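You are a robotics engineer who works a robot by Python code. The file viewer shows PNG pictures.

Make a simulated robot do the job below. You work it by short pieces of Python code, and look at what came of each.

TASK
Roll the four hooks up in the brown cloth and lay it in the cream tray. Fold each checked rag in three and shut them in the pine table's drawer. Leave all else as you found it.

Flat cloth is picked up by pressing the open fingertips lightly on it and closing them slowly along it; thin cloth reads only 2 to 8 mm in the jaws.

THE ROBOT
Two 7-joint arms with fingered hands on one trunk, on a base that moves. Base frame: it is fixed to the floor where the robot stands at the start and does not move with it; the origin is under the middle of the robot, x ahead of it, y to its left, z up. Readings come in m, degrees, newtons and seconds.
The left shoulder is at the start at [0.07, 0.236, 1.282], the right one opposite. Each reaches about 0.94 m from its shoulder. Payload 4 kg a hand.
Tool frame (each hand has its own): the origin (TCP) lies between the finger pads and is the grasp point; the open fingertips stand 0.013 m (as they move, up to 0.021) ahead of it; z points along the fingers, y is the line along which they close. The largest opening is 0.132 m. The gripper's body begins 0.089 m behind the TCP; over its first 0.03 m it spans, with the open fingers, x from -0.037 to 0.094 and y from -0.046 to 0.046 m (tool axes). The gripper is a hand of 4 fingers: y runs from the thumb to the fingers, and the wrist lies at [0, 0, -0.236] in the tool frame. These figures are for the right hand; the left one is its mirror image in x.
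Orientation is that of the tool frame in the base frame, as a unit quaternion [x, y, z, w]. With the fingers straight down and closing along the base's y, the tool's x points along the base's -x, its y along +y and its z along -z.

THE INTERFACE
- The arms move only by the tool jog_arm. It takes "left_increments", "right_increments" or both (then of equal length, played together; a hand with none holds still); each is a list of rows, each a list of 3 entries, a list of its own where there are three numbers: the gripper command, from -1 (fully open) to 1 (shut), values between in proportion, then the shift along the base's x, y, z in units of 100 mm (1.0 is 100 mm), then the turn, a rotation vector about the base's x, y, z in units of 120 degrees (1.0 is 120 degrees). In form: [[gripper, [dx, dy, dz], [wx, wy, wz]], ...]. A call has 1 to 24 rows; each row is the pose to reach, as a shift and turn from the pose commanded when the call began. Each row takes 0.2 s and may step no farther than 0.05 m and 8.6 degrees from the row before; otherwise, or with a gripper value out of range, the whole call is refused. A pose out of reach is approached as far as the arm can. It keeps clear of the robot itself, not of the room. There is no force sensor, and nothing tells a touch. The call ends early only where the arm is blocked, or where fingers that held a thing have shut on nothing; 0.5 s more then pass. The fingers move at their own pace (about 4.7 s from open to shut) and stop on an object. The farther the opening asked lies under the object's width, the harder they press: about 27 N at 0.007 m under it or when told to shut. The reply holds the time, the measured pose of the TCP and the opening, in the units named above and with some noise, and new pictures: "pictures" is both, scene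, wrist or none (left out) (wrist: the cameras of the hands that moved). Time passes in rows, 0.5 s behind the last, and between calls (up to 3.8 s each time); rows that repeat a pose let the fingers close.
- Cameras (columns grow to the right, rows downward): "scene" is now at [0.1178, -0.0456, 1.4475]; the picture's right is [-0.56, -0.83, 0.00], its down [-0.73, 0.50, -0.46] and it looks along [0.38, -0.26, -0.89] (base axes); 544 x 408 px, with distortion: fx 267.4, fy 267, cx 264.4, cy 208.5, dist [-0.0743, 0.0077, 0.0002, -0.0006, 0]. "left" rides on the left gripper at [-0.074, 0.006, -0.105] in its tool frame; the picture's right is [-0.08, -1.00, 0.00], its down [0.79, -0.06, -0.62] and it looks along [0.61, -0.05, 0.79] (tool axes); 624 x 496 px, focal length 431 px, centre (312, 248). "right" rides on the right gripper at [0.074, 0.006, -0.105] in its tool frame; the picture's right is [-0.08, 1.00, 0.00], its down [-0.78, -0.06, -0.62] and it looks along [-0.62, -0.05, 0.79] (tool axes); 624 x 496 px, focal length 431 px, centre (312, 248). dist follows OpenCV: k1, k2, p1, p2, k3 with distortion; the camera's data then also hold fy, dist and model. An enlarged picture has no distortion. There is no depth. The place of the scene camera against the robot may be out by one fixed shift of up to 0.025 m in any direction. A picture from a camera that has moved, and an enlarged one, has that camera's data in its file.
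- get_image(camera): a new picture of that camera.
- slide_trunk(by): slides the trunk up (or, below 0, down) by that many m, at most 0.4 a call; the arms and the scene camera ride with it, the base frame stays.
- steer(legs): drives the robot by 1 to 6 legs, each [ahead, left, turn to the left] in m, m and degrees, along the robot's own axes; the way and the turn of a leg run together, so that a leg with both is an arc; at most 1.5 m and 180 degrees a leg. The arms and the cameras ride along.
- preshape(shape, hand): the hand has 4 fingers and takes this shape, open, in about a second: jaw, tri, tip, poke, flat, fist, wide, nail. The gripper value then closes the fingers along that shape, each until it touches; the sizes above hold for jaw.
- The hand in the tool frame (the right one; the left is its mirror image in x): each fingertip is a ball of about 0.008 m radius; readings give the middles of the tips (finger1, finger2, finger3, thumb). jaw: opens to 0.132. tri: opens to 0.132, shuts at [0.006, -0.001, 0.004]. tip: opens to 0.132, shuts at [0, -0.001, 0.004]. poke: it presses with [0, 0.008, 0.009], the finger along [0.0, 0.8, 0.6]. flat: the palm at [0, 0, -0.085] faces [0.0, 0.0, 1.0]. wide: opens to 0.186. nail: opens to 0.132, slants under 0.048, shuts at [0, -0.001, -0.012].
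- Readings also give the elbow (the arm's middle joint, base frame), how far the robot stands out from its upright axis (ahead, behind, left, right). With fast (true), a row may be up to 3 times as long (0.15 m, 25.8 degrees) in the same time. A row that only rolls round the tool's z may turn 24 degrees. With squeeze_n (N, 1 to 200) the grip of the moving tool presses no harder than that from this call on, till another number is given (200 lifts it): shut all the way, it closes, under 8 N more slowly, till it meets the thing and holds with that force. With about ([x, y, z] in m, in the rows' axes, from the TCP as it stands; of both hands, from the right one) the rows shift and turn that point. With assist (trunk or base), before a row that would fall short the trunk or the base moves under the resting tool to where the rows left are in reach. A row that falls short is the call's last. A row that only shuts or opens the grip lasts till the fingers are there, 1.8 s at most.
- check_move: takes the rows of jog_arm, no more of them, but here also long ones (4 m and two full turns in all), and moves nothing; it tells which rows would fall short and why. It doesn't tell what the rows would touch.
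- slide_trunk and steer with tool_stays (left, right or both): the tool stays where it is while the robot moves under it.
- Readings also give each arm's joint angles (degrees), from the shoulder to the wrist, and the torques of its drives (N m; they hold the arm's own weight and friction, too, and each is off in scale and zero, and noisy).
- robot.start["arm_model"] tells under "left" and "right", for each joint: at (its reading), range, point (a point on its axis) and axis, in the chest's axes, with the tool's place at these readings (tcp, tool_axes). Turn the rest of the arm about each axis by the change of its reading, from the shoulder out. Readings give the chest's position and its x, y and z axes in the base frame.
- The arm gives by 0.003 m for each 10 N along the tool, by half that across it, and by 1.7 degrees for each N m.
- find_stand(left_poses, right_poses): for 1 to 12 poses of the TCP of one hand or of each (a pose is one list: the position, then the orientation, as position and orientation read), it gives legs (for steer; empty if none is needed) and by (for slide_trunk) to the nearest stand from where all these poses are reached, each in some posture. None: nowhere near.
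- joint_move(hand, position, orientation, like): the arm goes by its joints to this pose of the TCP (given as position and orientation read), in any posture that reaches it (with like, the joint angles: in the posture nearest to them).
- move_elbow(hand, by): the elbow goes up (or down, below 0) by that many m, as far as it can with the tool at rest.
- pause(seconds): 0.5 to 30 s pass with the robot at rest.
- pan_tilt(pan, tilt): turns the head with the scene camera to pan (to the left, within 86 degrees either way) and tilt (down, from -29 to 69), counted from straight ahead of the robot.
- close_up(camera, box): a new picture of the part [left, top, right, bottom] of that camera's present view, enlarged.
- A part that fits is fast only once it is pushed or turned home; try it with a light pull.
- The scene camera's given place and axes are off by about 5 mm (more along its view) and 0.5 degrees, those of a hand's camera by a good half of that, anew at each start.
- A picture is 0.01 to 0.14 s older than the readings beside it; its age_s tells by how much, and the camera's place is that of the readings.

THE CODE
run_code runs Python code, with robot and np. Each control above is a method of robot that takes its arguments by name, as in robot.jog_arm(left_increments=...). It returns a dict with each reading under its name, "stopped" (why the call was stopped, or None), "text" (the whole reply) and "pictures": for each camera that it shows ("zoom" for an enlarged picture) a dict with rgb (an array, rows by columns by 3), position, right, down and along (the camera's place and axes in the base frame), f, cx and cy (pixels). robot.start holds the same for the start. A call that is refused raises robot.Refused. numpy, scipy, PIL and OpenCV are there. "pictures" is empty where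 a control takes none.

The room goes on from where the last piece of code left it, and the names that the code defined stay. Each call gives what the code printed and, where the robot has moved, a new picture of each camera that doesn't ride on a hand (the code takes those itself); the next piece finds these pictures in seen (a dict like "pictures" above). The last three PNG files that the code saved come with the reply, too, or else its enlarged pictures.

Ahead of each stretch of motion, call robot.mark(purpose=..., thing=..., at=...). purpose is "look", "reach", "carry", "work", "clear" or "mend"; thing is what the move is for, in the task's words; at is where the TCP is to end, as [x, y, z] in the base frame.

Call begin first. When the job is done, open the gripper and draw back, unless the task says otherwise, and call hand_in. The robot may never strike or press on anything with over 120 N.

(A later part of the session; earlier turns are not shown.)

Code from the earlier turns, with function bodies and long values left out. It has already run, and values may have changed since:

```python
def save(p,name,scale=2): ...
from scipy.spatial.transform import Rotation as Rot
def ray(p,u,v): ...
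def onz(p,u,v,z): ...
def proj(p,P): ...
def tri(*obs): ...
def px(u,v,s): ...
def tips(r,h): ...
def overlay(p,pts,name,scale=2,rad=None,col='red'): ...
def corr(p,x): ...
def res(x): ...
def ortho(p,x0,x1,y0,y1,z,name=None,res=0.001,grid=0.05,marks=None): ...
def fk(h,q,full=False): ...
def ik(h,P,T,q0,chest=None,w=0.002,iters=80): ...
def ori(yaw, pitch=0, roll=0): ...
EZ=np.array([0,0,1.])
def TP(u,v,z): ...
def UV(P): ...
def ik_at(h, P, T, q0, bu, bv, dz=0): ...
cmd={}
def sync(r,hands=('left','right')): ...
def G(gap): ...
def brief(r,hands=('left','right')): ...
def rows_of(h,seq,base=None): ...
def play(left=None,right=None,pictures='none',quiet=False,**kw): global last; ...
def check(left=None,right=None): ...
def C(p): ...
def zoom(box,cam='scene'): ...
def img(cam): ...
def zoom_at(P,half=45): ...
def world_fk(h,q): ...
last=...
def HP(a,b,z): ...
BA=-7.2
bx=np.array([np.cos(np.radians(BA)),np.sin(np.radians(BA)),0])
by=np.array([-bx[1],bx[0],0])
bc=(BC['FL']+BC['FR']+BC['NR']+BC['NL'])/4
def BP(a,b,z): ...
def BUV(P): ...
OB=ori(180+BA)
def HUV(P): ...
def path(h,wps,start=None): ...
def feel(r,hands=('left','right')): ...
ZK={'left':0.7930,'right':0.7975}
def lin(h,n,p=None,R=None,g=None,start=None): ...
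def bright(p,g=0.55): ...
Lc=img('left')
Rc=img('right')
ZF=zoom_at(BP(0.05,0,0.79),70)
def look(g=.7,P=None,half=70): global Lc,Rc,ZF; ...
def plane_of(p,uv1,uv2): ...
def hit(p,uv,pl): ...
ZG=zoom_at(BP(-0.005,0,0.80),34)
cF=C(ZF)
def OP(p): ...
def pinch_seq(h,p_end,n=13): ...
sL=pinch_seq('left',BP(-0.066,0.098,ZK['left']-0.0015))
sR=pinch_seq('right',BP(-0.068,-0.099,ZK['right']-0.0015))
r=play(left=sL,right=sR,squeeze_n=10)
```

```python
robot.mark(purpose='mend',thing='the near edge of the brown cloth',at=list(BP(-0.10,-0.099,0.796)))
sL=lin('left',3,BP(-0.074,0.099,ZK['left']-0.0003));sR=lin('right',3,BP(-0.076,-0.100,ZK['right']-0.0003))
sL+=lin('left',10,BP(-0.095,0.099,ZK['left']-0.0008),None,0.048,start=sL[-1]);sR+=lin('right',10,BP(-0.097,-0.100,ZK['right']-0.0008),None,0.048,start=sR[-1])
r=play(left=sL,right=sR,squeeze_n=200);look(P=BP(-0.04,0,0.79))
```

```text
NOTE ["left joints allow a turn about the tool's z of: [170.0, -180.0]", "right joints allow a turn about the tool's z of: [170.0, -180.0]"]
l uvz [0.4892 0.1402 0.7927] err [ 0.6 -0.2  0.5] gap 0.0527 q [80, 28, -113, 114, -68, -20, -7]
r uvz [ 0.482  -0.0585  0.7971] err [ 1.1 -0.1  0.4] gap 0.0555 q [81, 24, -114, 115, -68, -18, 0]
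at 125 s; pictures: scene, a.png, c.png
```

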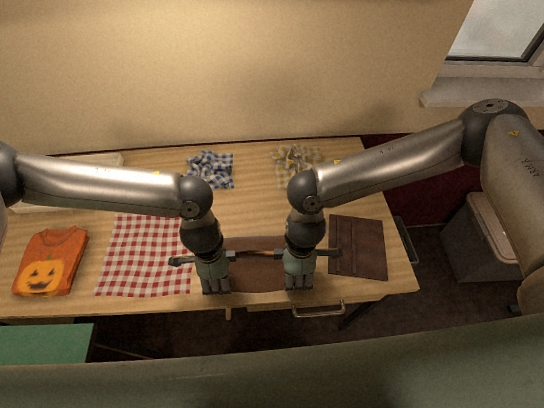

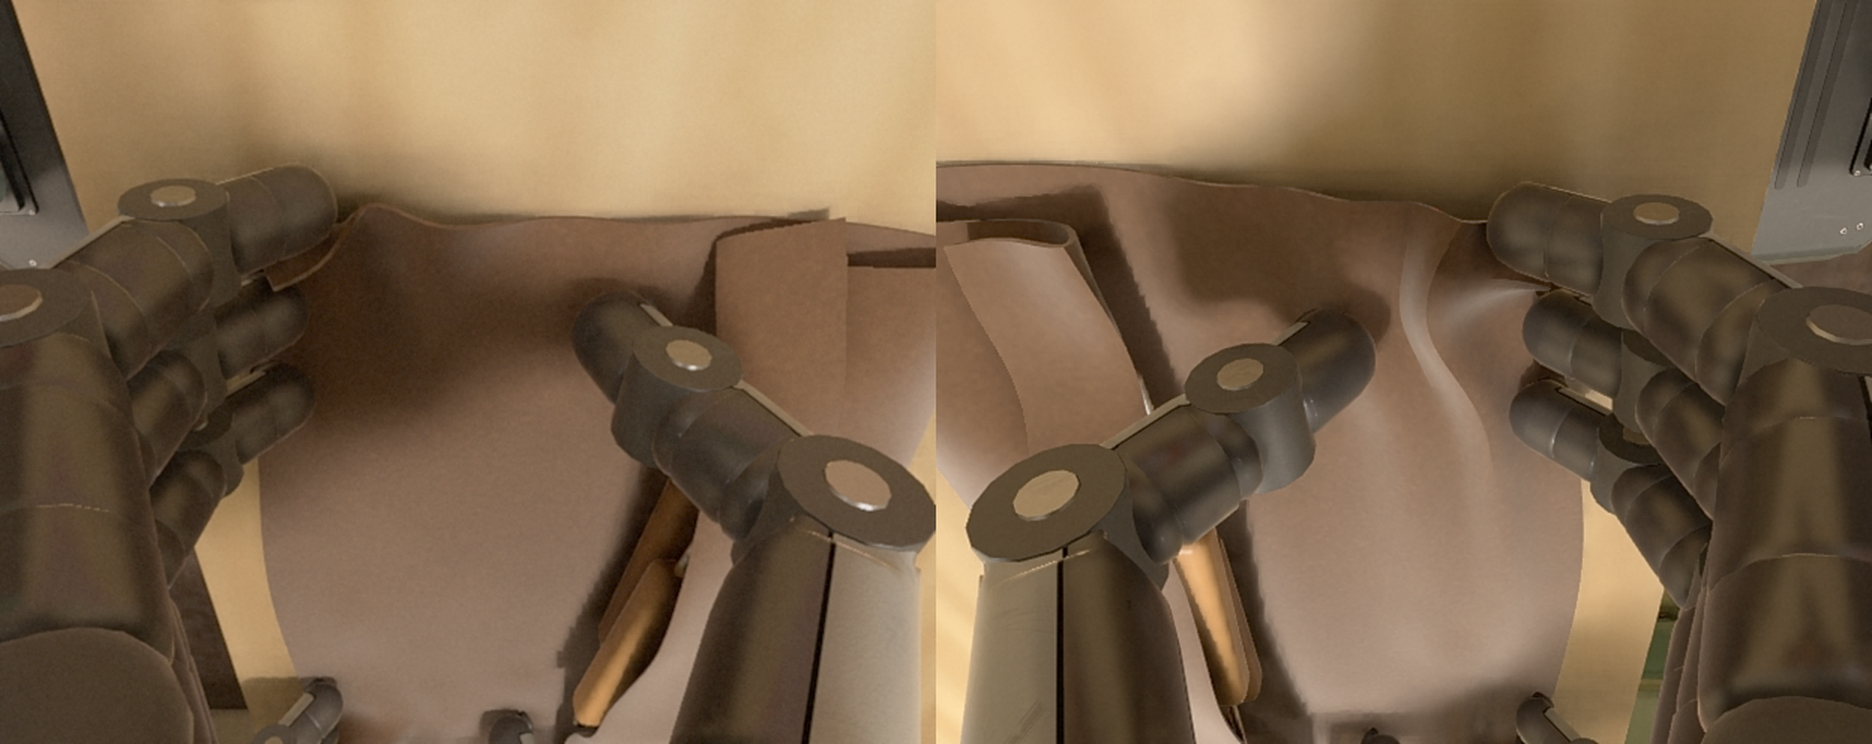

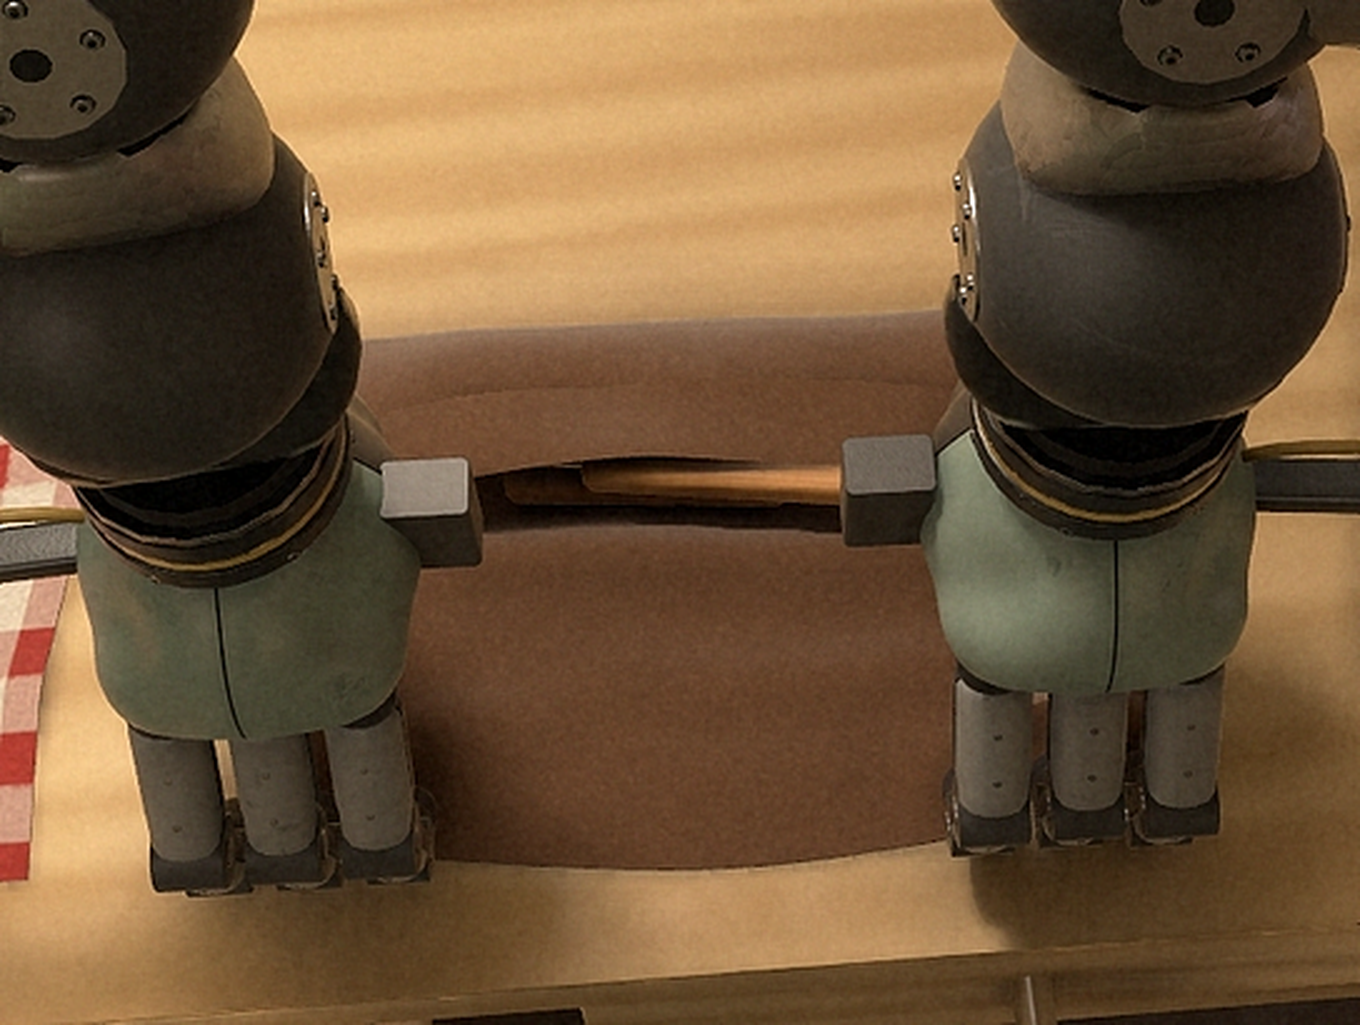

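```python
OLp=ori(270+BA);ORp=ori(90+BA)
robot.mark(purpose='reach',thing='the near corners of the brown cloth',at=list(BP(-0.125,-0.088,0.796)))
sL=path('left',[(3,BP(-0.099,0.100,ZK['left']+0.022),None,0.05),(12,BP(-0.125,0.088,ZK['left']+0.026),OLp,0.05)])
sR=path('right',[(3,BP(-0.101,-0.101,ZK['right']+0.022),None,0.05),(12,BP(-0.125,-0.088,ZK['right']+0.026),ORp,0.05)])
check(left=sL,right=sR)
r=play(left=sL,right=sR);look(P=BP(-0.04,0,0.79))
```

```text
every row is in reach
left fingertips at the last pose, as now bent (base frame): [[0.442, 0.056, 0.813], [0.465, 0.054, 0.813], [0.487, 0.051, 0.813], [0.473, 0.117, 0.814]]
right fingertips at the last pose, as now bent (base frame): [[0.428, -0.055, 0.817], [0.45, -0.059, 0.817], [0.473, -0.061, 0.817], [0.442, -0.124, 0.819]]
NOTE ["left joints allow a turn about the tool's z of: [270.0, -80.0]", "right joints allow a turn about the tool's z of: [70.0, -280.0]"]
l uvz [0.4579 0.13   0.8174] err [-0.3 -0.1 -1.6] gap 0.0495 q [83, 26, -113, 122, -71, -19, 93]
r uvz [ 0.4541 -0.046   0.8227] err [ 0.7 -0.3 -0.8] gap 0.0498 q [83, 22, -112, 121, -72, -19, 100]
at 128 s; pictures: scene, a.png, c.png
```

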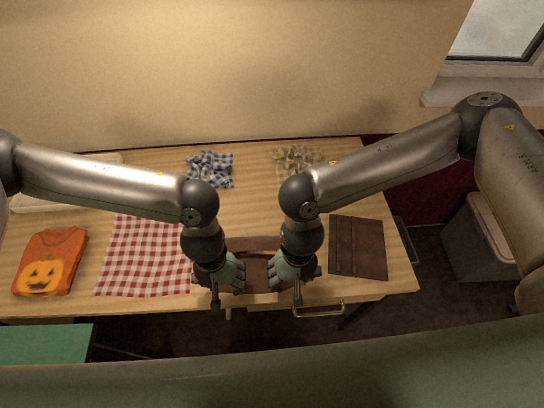

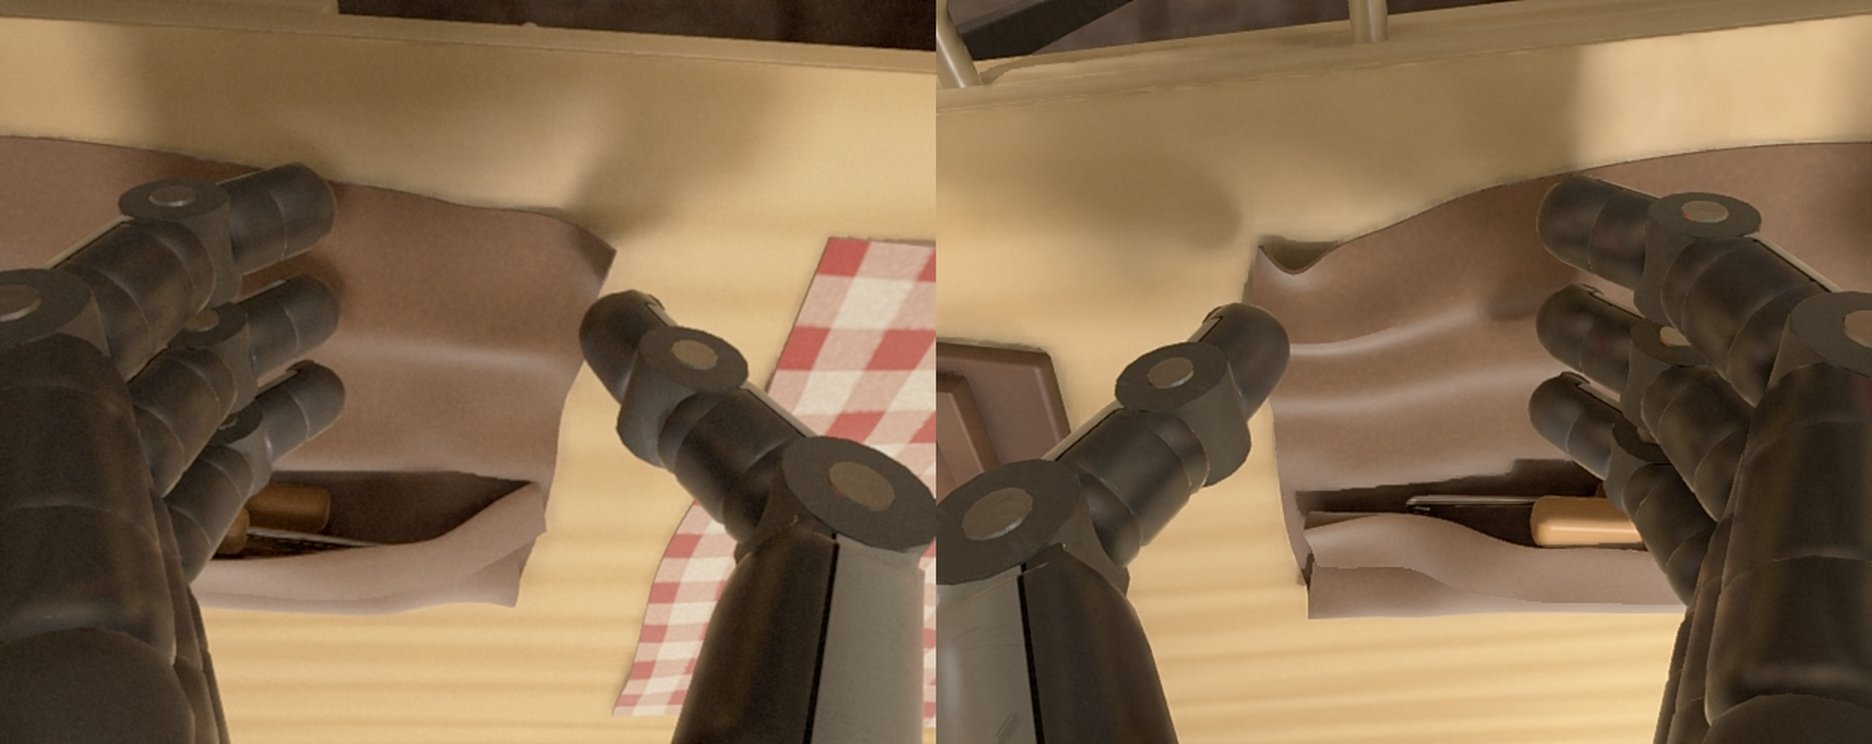

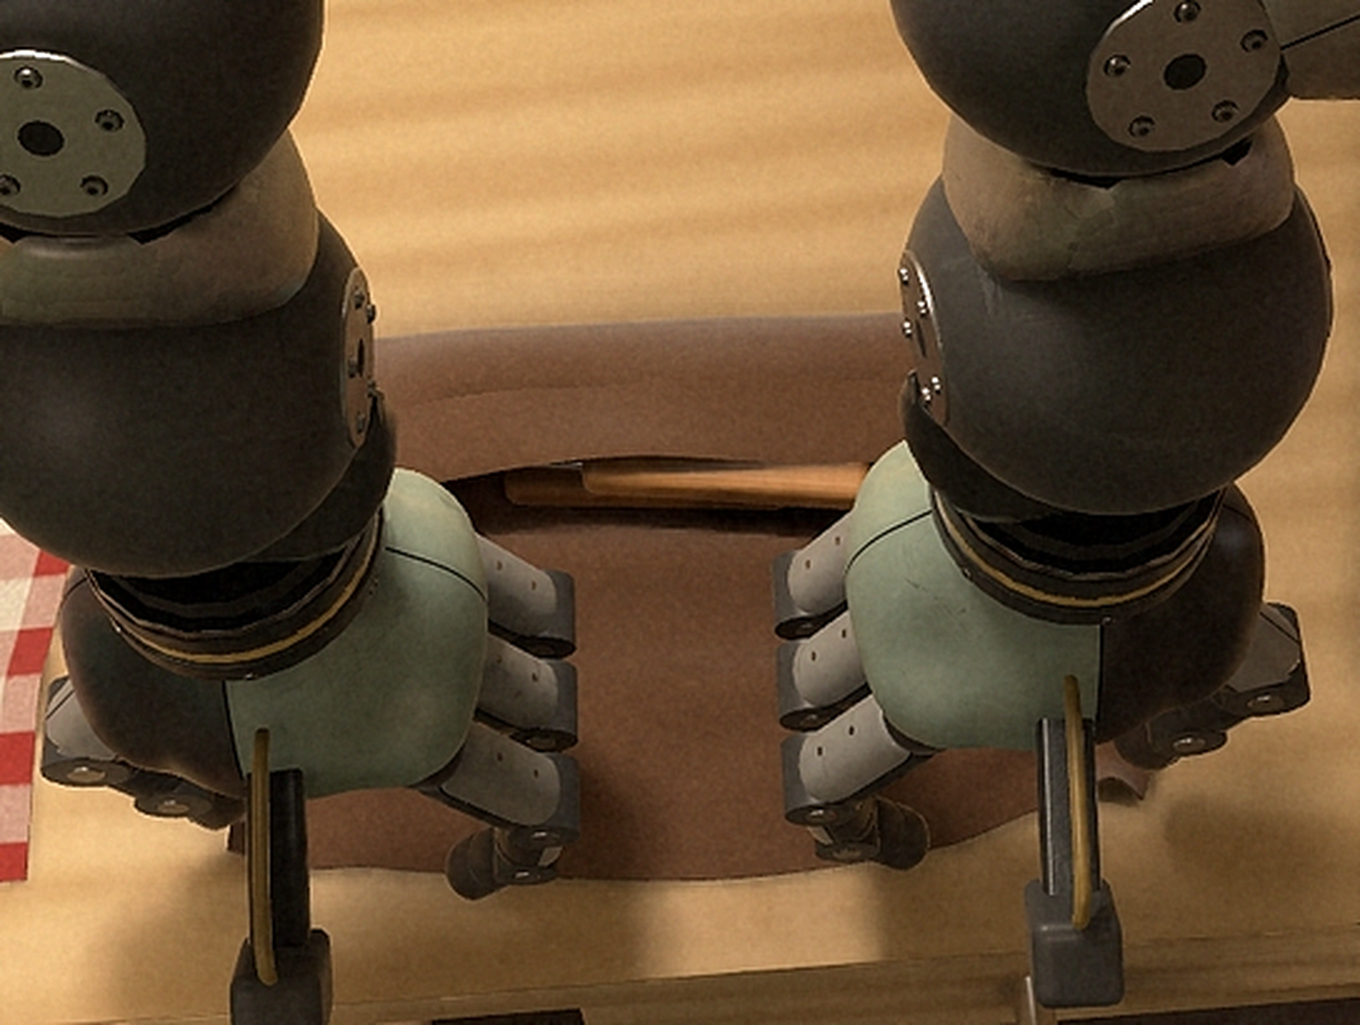

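```python
for u,v in[(615,250),(560,215),(450,200),(335,180),(100,143),(580,360),(555,480)]: print('L',BUV(onz(Lc,*px(u,v,1.5),0.780)))
for u,v in[(1260,243),(1345,243),(1450,203),(1560,175),(1800,143),(1245,300),(1272,410)]: print('R',BUV(onz(Rc,*px(u-936,v,1.5),0.784)))
cF=C(ZF)
print('far top',[BUV(onz(cF,*px(u,v,2.5),0.808)) for u,v in[(450,328),(680,318),(880,314)]])
print('apex',[BUV(onz(cF,*px(u,v,2.5),0.814)) for u,v in[(480,477),(660,457),(840,463)]])
print('H1 bottom',[BUV(onz(cF,*px(u,v,2.5),0.788)) for u,v in[(515,504),(770,507)]],'H3',[BUV(onz(cF,*px(u,v,2.5),0.800)) for u,v in[(590,490),(840,504)]])
print('edge',BUV(onz(cF,*px(680,880,2.5),0.786)))
```

```text
L [-0.1277  0.1245  0.78  ]
L [-0.1356  0.1095  0.78  ]
L [-0.1373  0.0833  0.78  ]
L [-0.1399  0.0568  0.78  ]
L [-0.1442  0.0057  0.78  ]
L [-0.0935  0.1223  0.78  ]
L [-0.0447  0.1235  0.78  ]
R [-0.1294 -0.1232  0.784 ]
R [-0.1277 -0.1025  0.784 ]
R [-0.136  -0.0764  0.784 ]
R [-0.1407 -0.051   0.784 ]
R [-0.1437  0.0016  0.784 ]
R [-0.1136 -0.1307  0.784 ]
R [-0.0754 -0.1316  0.784 ]
far top [array([0.0104, 0.0642, 0.808 ]), array([ 0.0099, -0.0028,  0.808 ]), array([ 0.008 , -0.0611,  0.808 ])]
apex [array([-0.0401,  0.0545,  0.814 ]), array([-0.0368,  0.0042,  0.814 ]), array([-0.0414, -0.0458,  0.814 ])]
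H1 bottom [array([-0.037,  0.047,  0.788]), array([-0.0419, -0.0262,  0.788 ])] H3 [array([-0.0393,  0.0247,  0.8   ]), array([-0.0474, -0.0457,  0.8   ])]
edge [-0.146   0.0034  0.786 ]
at 128 s; pictures: none, as the robot has not moved
```

```python
sL=path('left',[(5,BP(-0.124,0.083,ZK['left']-0.001),OLp,0.05)]);sR=path('right',[(5,BP(-0.122,-0.086,ZK['right']-0.001),ORp,0.05)])
r=play(left=sL,right=sR);feel(r)
robot.mark(purpose='work',thing='the near corners of the brown cloth',at=list(BP(-0.122,-0.072,0.796)))
if all((np.array(r[h+'_position'])-cmd[h][0])[2]>0.0003 for h in('left','right')):
    sL=pinch_seq('left',BP(-0.124,0.069,ZK['left']-0.0015));sR=pinch_seq('right',BP(-0.122,-0.072,ZK['right']-0.0015))
    r=play(left=sL,right=sR,squeeze_n=10);feel(r)
look()
```

```text
NOTE ["left joints allow a turn about the tool's z of: [270.0, -80.0]", "right joints allow a turn about the tool's z of: [80.0, -280.0]"]
l uvz [0.4591 0.1254 0.7927] err [0.  0.3 0.7] gap 0.05 q [80, 24, -114, 118, -69, -22, 90]
r uvz [ 0.4567 -0.0438  0.7972] err [ 0.3 -0.   0.7] gap 0.0498 q [80, 22, -113, 118, -70, -21, 96]
l tq [13.33, -0.04, 5.51, 2.65, 0.14, 0.03, -0.11] tips [[32.8, 4.8], [32.7, 4.6], [33.4, 5.7], [-35.1, 4.0]]
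r tq [17.29, 0.61, 6.41, 0.71, -0.05, -0.18, -0.01] tips [[31.6, 4.8], [33.3, 5.5], [33.5, 5.1], [-33.9, 2.4]]
NOTE ["left joints allow a turn about the tool's z of: [270.0, -80.0]", "right joints allow a turn about the tool's z of: [80.0, -280.0]"]
l uvz [0.4594 0.1089 0.7926] err [ 0.5 -2.3  1.1] gap 0.0088 q [79, 22, -113, 117, -69, -21, 91]
r uvz [ 0.457  -0.0282  0.7969] err [0.4 1.6 0.9] gap 0.0092 q [79, 19, -113, 116, -70, -21, 97]
l tq [14.5, 2.75, 3.68, 1.99, -1.82, -0.07, -0.09] tips [[8.8, 2.7], [13.7, 5.3], [7.4, 4.3], [-4.7, -1.1]]
r tq [17.44, 2.15, 4.5, 0.97, -0.93, 0.32, -0.02] tips [[7.8, 2.7], [15.2, 4.7], [8.1, 2.8], [-4.6, 0.1]]
at 133 s; pictures: scene, a.png
```

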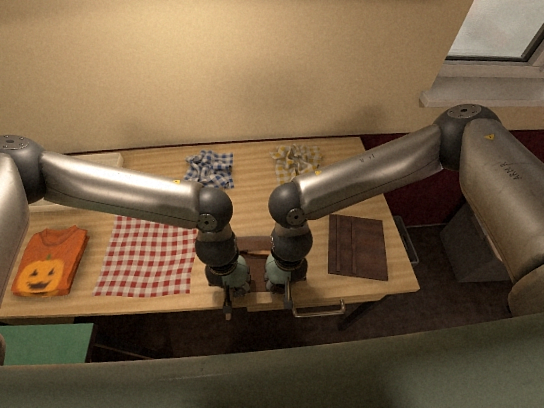

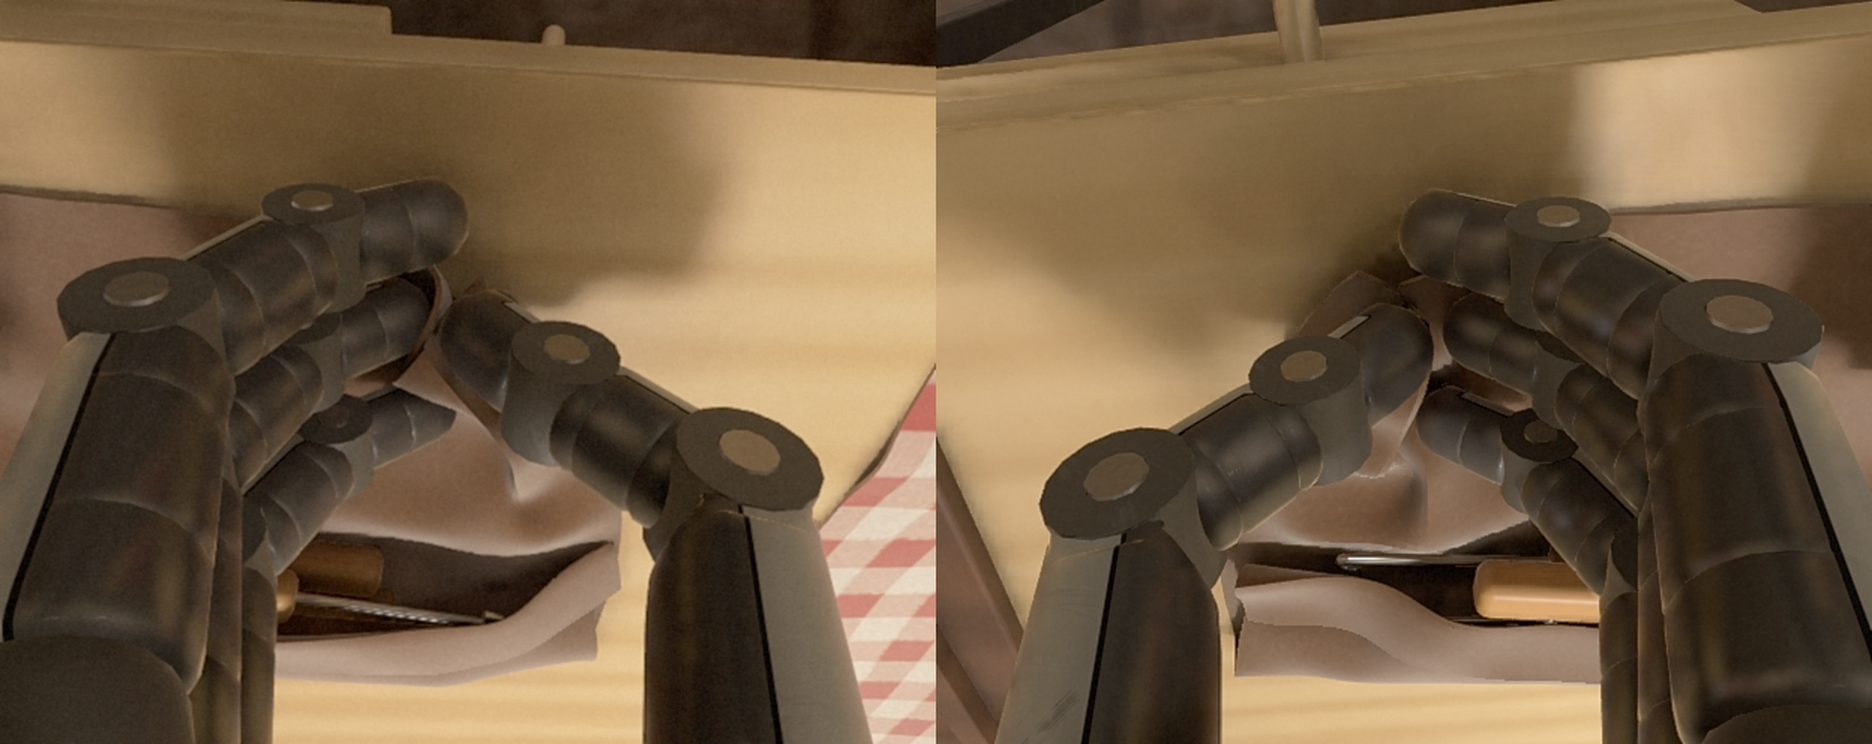

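```python
def OY(yaw,p): return Rot.from_rotvec(-by*np.radians(p)).as_matrix()@ori(yaw+BA)
robot.mark(purpose='work',thing='the brown cloth, wound round the hooks',at=list(BP(0.036,-0.068,0.836)))
def hz(h,hh): return ZK[h]+hh-0.008
sL=path('left',[(2,BP(-0.122,0.0655,hz('left',0.016)),OY(270,0),None),(4,BP(-0.098,0.066,hz('left',0.055)),OY(252,-8),None),(5,BP(-0.045,0.068,hz('left',0.078)),OY(228,-18),None)])
sR=path('right',[(2,BP(-0.120,-0.0685,hz('right',0.016)),OY(90,0),None),(4,BP(-0.098,-0.069,hz('right',0.055)),OY(108,-8),None),(5,BP(-0.045,-0.071,hz('right',0.078)),OY(132,-18),None)])
check(left=sL,right=sR)
r=play(left=sL,right=sR);feel(r);look(P=BP(-0.03,0,0.82),half=55)
```

```text
every row is in reach
left fingertips at the last pose, as now bent (base frame): [[0.524, 0.067, 0.866], [0.534, 0.046, 0.86], [0.553, 0.033, 0.854], [0.549, 0.058, 0.861]]
right fingertips at the last pose, as now bent (base frame): [[0.505, -0.091, 0.87], [0.518, -0.071, 0.865], [0.541, -0.064, 0.86], [0.531, -0.087, 0.865]]
NOTE ["left joints allow a turn about the tool's z of: [240.0, -110.0]", "right joints allow a turn about the tool's z of: [110.0, -250.0]", 'stopped in row 8 (right hand): the held thing left the tool; the commanded pose is now the measured one']
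l uvz [0.4988 0.1074 0.8469] err [-38.7   3.2 -16.1] gap 0.003 q [90, 21, -113, 108, -68, 3, 60]
r uvz [ 0.4946 -0.0285  0.8517] err [-38.7   6.3 -15.8] gap 0.0 q [87, 20, -109, 108, -71, 2, 64]
STOPPED stopped in row 8 (right hand): the held thing left the tool; the commanded pose is now the measured one
l tq [17.09, 0.14, 8.29, 0.93, -0.33, 0.18, -0.17] tips [[4.1, 3.3], [11.9, 6.1], [4.6, 3.7], [-5.0, 0.9]]
r tq [21.14, 0.01, 8.5, 0.0, -0.08, 0.27, -0.04] tips [[3.5, 4.6], [8.2, 5.9], [4.4, 4.0], [-5.6, 2.2]]
at 135 s; pictures: scene, a.png, c.png
```

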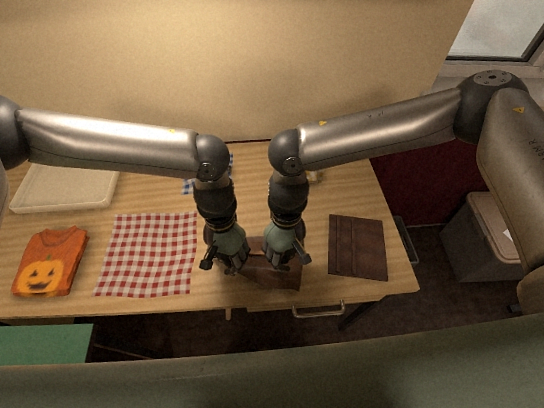

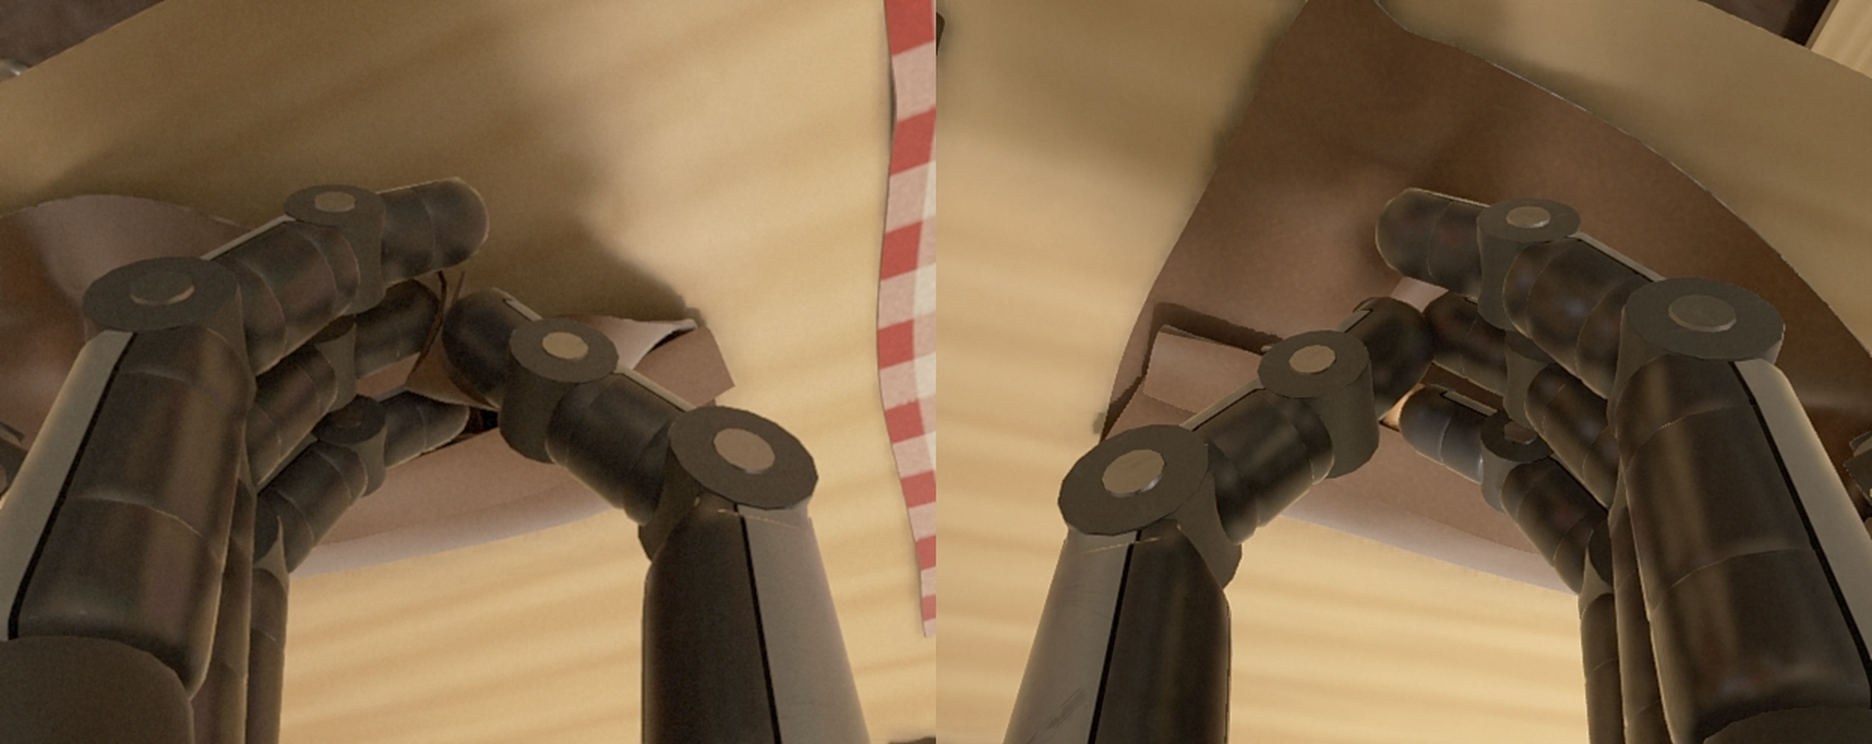

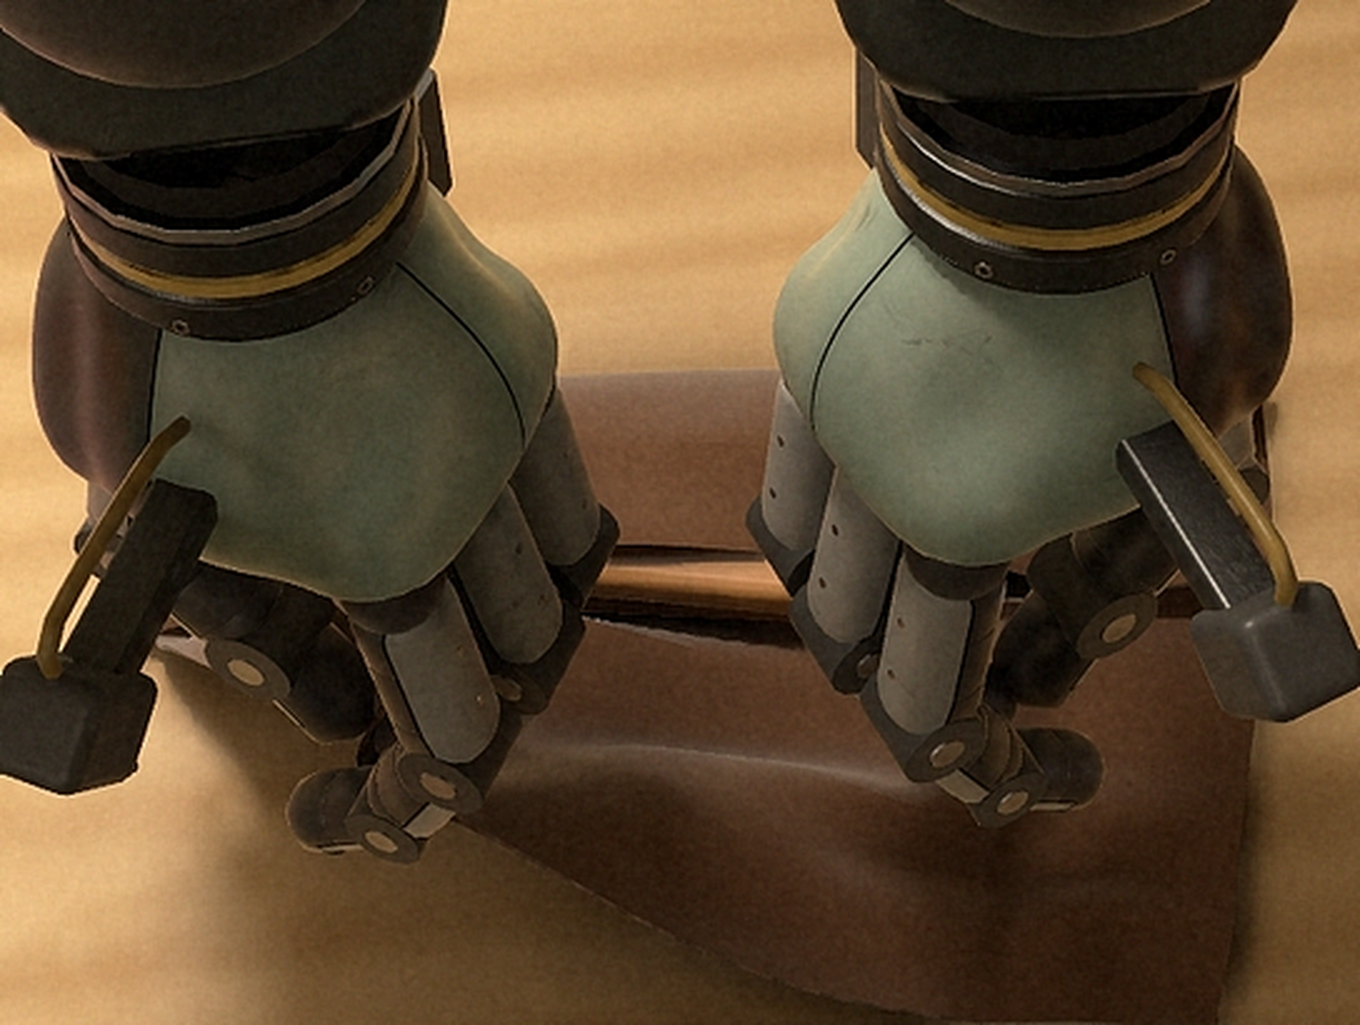

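```python
ZG=zoom_at(BP(-0.10,-0.04,0.79),50);save(ZG,'b.png',2.5)
def orthoB(p,a0,a1,b0,b1,z,name,res=0.0003,grid=0.02,org=None,ex=None,ey=None,marks=None,g=0.8):
    org=bc if org is None else org;ex=bx if ex is None else ex;ey=by if ey is None else ey
    q=dict(bright(p,g));M=np.stack([ex,ey,EZ],0)
    q['position']=M@(np.array(p['position'])-org)
    for k in('right','down','along'): q[k]=M@np.array(p[k])
    ortho(q,a0,a1,b0,b1,z,name,res,grid,None if marks is None else [M@(np.array(m)-org) for m in marks])
orthoB(C(ZG),-0.2,0.02,-0.18,0.12,0.786,'o1.png')
```

```text
at 135 s; pictures: b.png, o1.png
```

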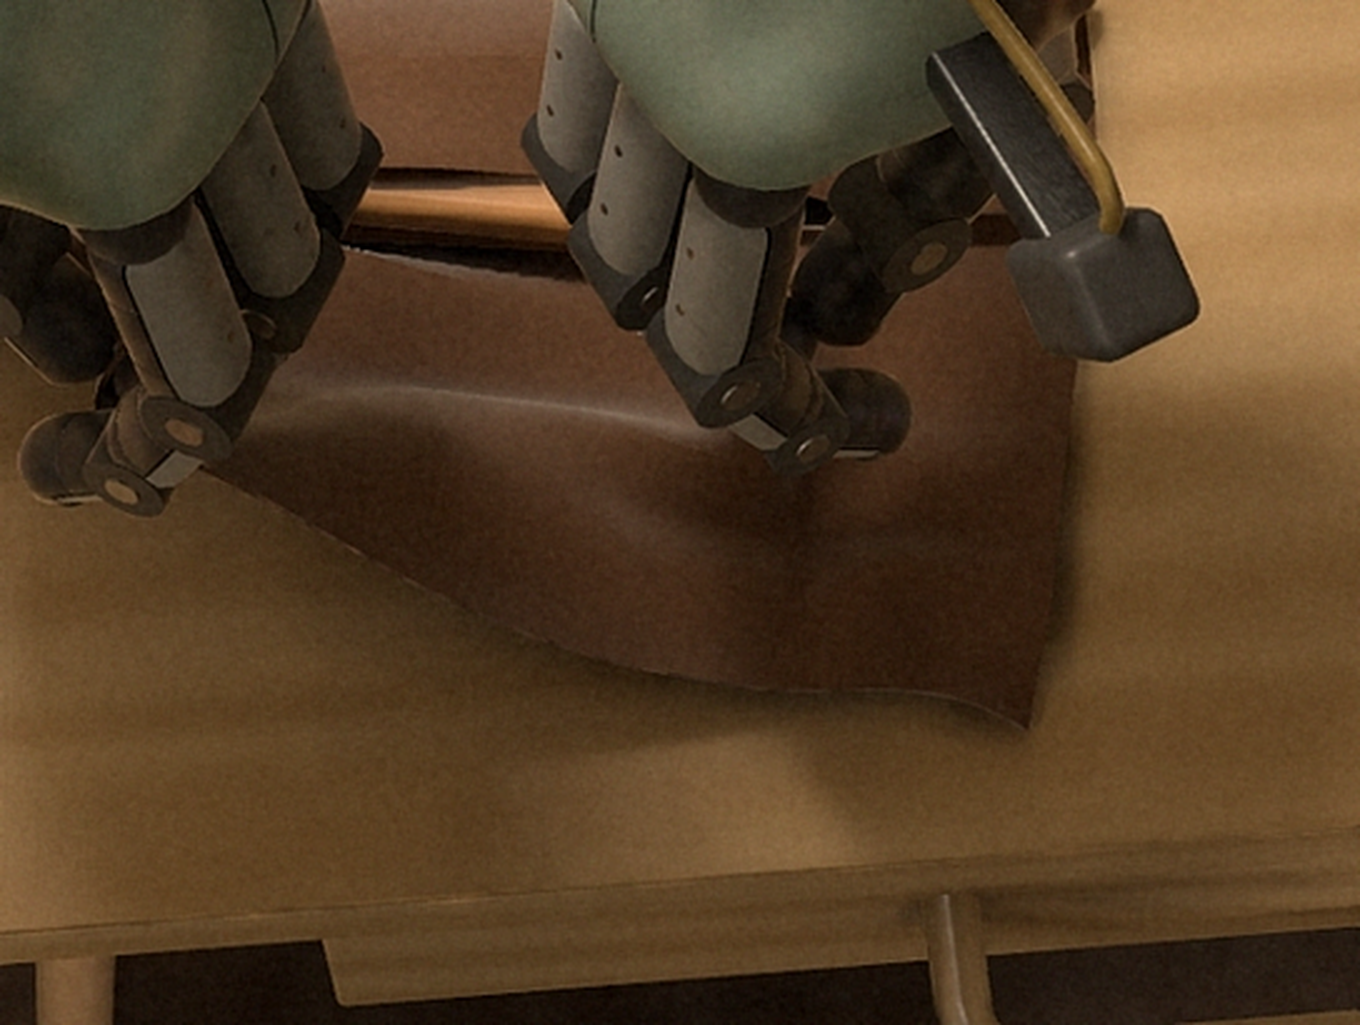

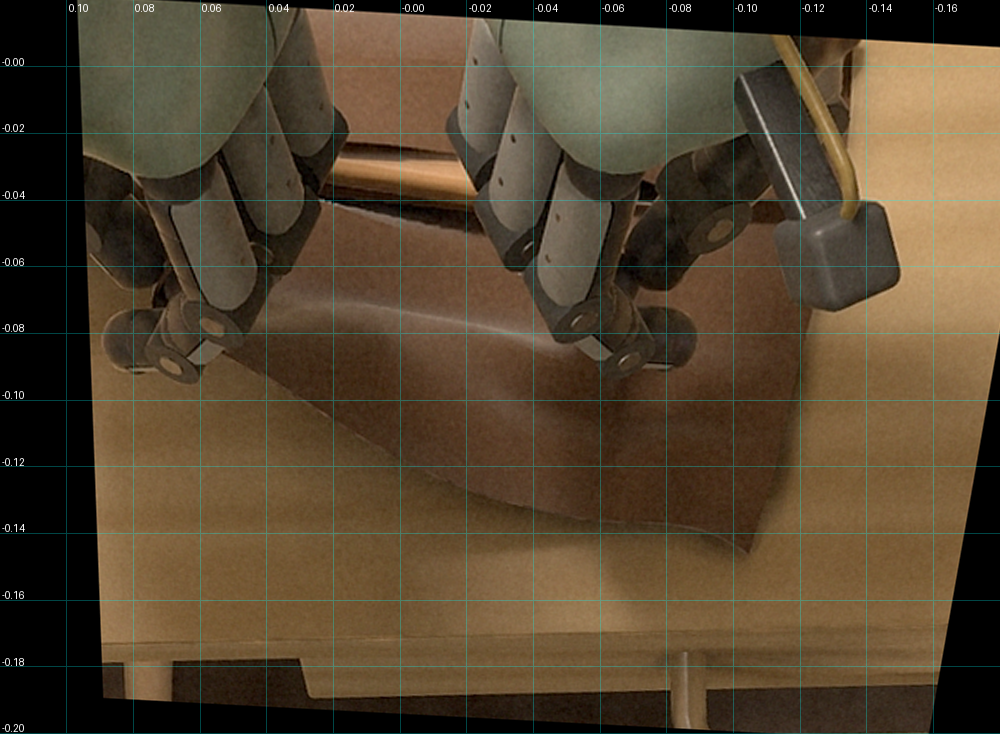

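```python
def OYR(yaw,p,ro): return Rot.from_rotvec(bx*np.radians(ro)).as_matrix()@OY(yaw,p)
robot.mark(purpose='mend',thing='the near right corner of the brown cloth',at=list(BP(-0.131,-0.066,0.7965)))
sL=path('left',[(6,BP(-0.095,0.074,hz('left',0.045)),OYR(262,-3,-10),None)])
sR=path('right',[(10,BP(-0.129,-0.068,hz('right',0.022)),OYR(86,0,0),0.052)])
check(left=sL,right=sR)
r=play(left=sL,right=sR);feel(r);look()
orthoB(Rc,-0.2,-0.04,-0.16,0.02,0.784,'o1.png',res=0.0002,grid=0.01,marks=tips(last,'right'))
```

```text
every row is in reach
left fingertips at the last pose, as now bent (base frame): [[0.473, 0.069, 0.829], [0.493, 0.055, 0.827], [0.517, 0.056, 0.827], [0.498, 0.072, 0.829]]
right fingertips at the last pose, as now bent (base frame): [[0.423, -0.061, 0.808], [0.447, -0.06, 0.806], [0.468, -0.07, 0.808], [0.444, -0.074, 0.81]]
NOTE ["left joints allow a turn about the tool's z of: [250.0, -100.0]", "right joints allow a turn about the tool's z of: [70.0, -290.0]"]
l uvz [0.4875 0.1159 0.8305] err [-0.2  0.6  0.5] gap 0.003 q [85, 33, -112, 119, -60, -11, 71]
r uvz [ 0.4498 -0.0244  0.8117] err [0.1 1.2 0.2] gap 0.0387 q [82, 18, -113, 119, -70, -19, 105]
l tq [16.28, 1.33, 7.79, 2.63, 0.15, -0.06, -0.14] tips [[4.1, 3.3], [11.9, 6.1], [4.6, 3.7], [-5.0, 0.9]]
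r tq [18.43, -0.37, 7.55, 1.23, -0.09, -0.09, 0.01] tips [[28.8, 5.8], [29.3, 6.3], [29.7, 6.7], [-29.7, 3.8]]
at 138 s; pictures: scene, a.png, o1.png
```

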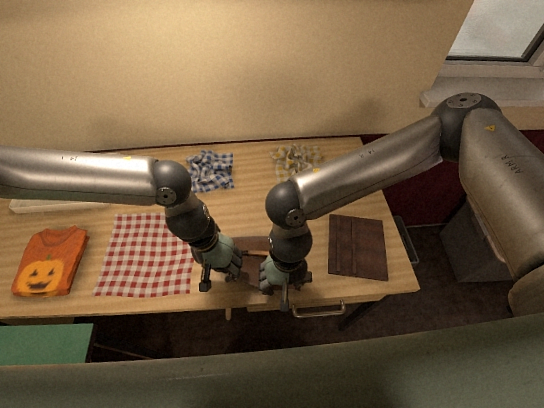

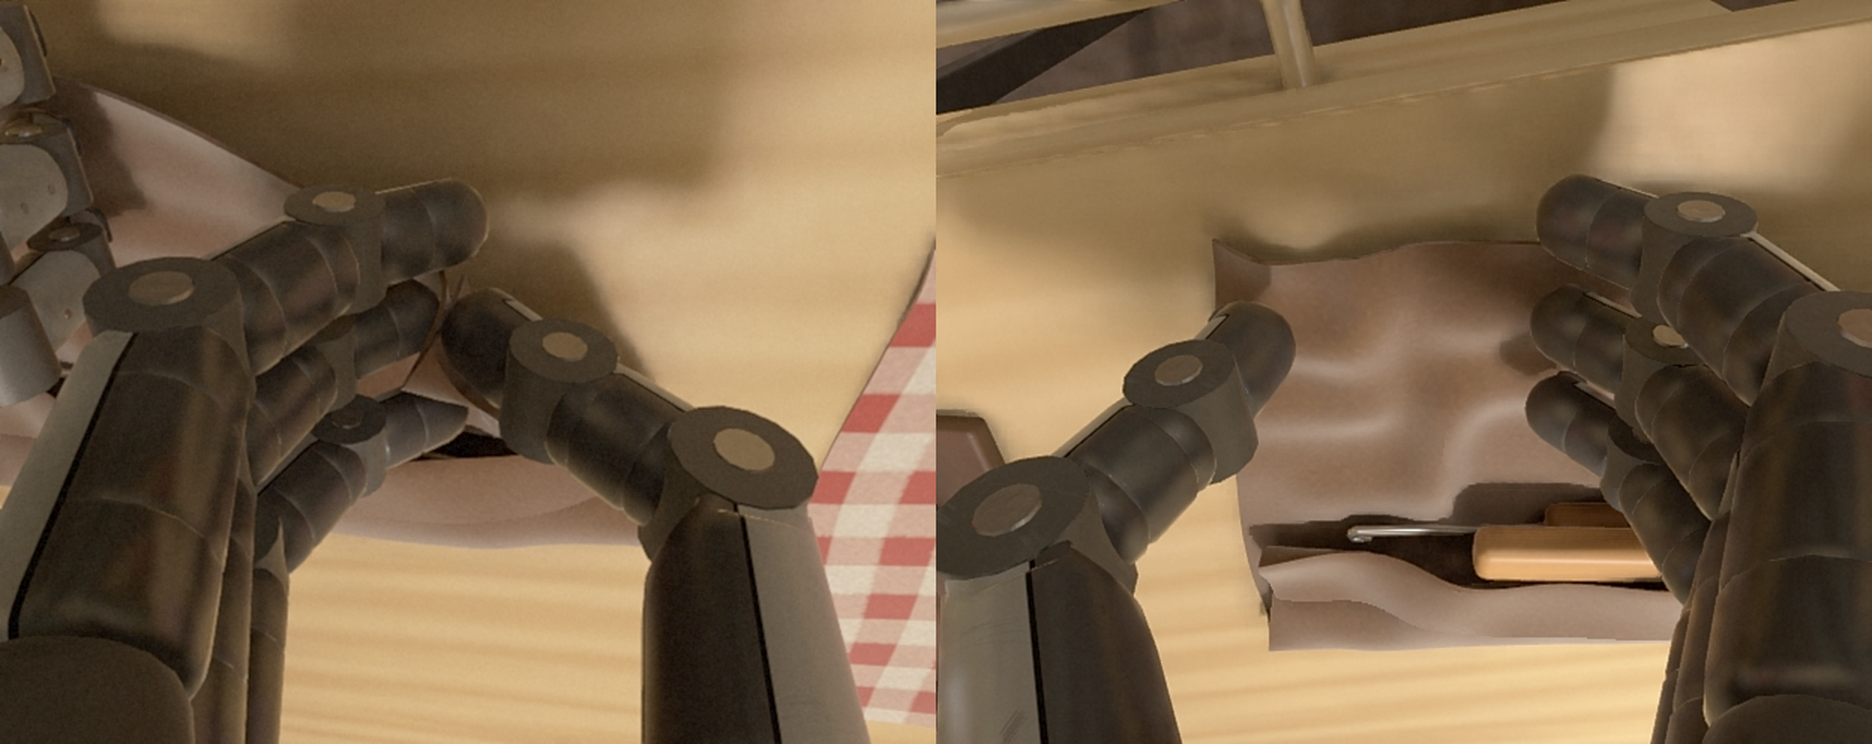

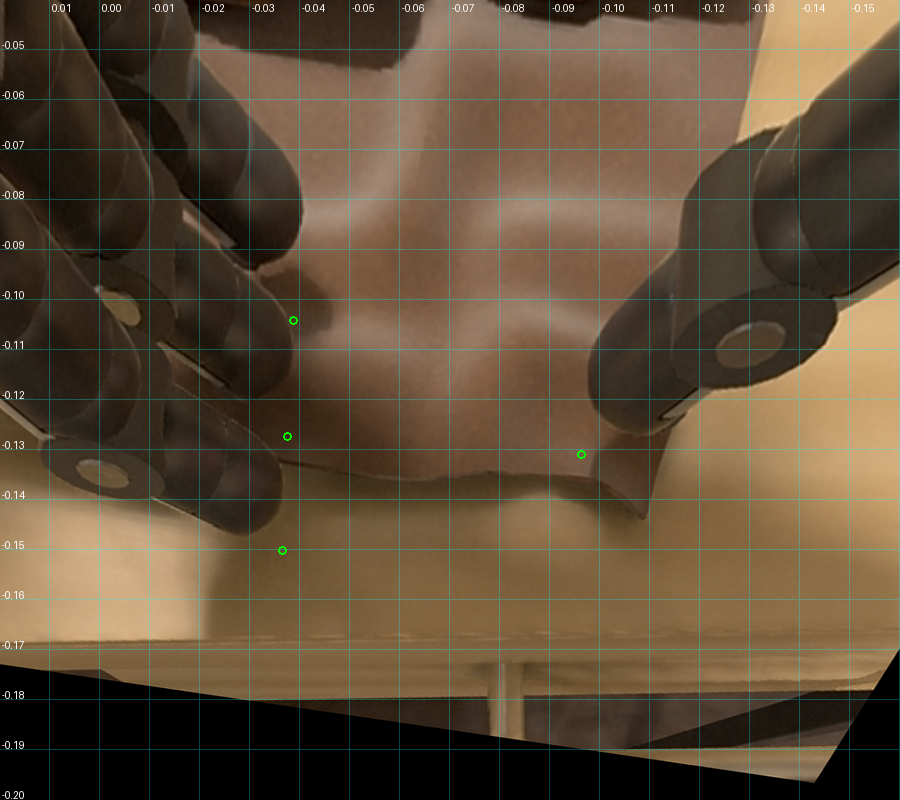

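```python
Oq=OYR(86,0,0);ty=Oq[:,1]
p1=BP(-0.1275,-0.067,ZK['right']-0.0012)
r=play(right=path('right',[(4,p1,Oq,0.052)]));feel(r,['right'])
r=play(right=pinch_seq('right',p1+ty*0.0215-EZ*0.0004),squeeze_n=10);feel(r);look()
save(bright(zoom([220,130,420,330],'right')),'b.png',2)
```

```text
NOTE ["right joints allow a turn about the tool's z of: [70.0, -290.0]"]
r uvz [ 0.4512 -0.0242  0.7978] err [-0.1  0.5  1.5] gap 0.0505 q [80, 18, -114, 117, -69, -20, 103]
r tq [16.95, 0.35, 6.38, 0.67, 0.12, -0.21, -0.01] tips [[33.8, 5.8], [34.3, 5.6], [33.7, 5.9], [-34.8, 3.4]]
NOTE ["right joints allow a turn about the tool's z of: [70.0, -290.0]"]
r uvz [ 0.4536 -0.0028  0.7967] err [0.2 0.4 0.8] gap 0.0065 q [80, 14, -113, 114, -70, -19, 104]
l tq [15.83, 0.57, 7.76, 2.43, 0.12, -0.05, -0.13] tips [[4.1, 3.3], [11.9, 6.1], [4.6, 3.7], [-5.0, 0.9]]
r tq [18.86, -0.08, 7.76, 0.94, 0.08, -0.07, 0.02] tips [[6.4, 3.6], [10.9, 3.7], [7.5, 5.0], [-7.2, 0.9]]
at 143 s; pictures: scene, a.png, b.png
```

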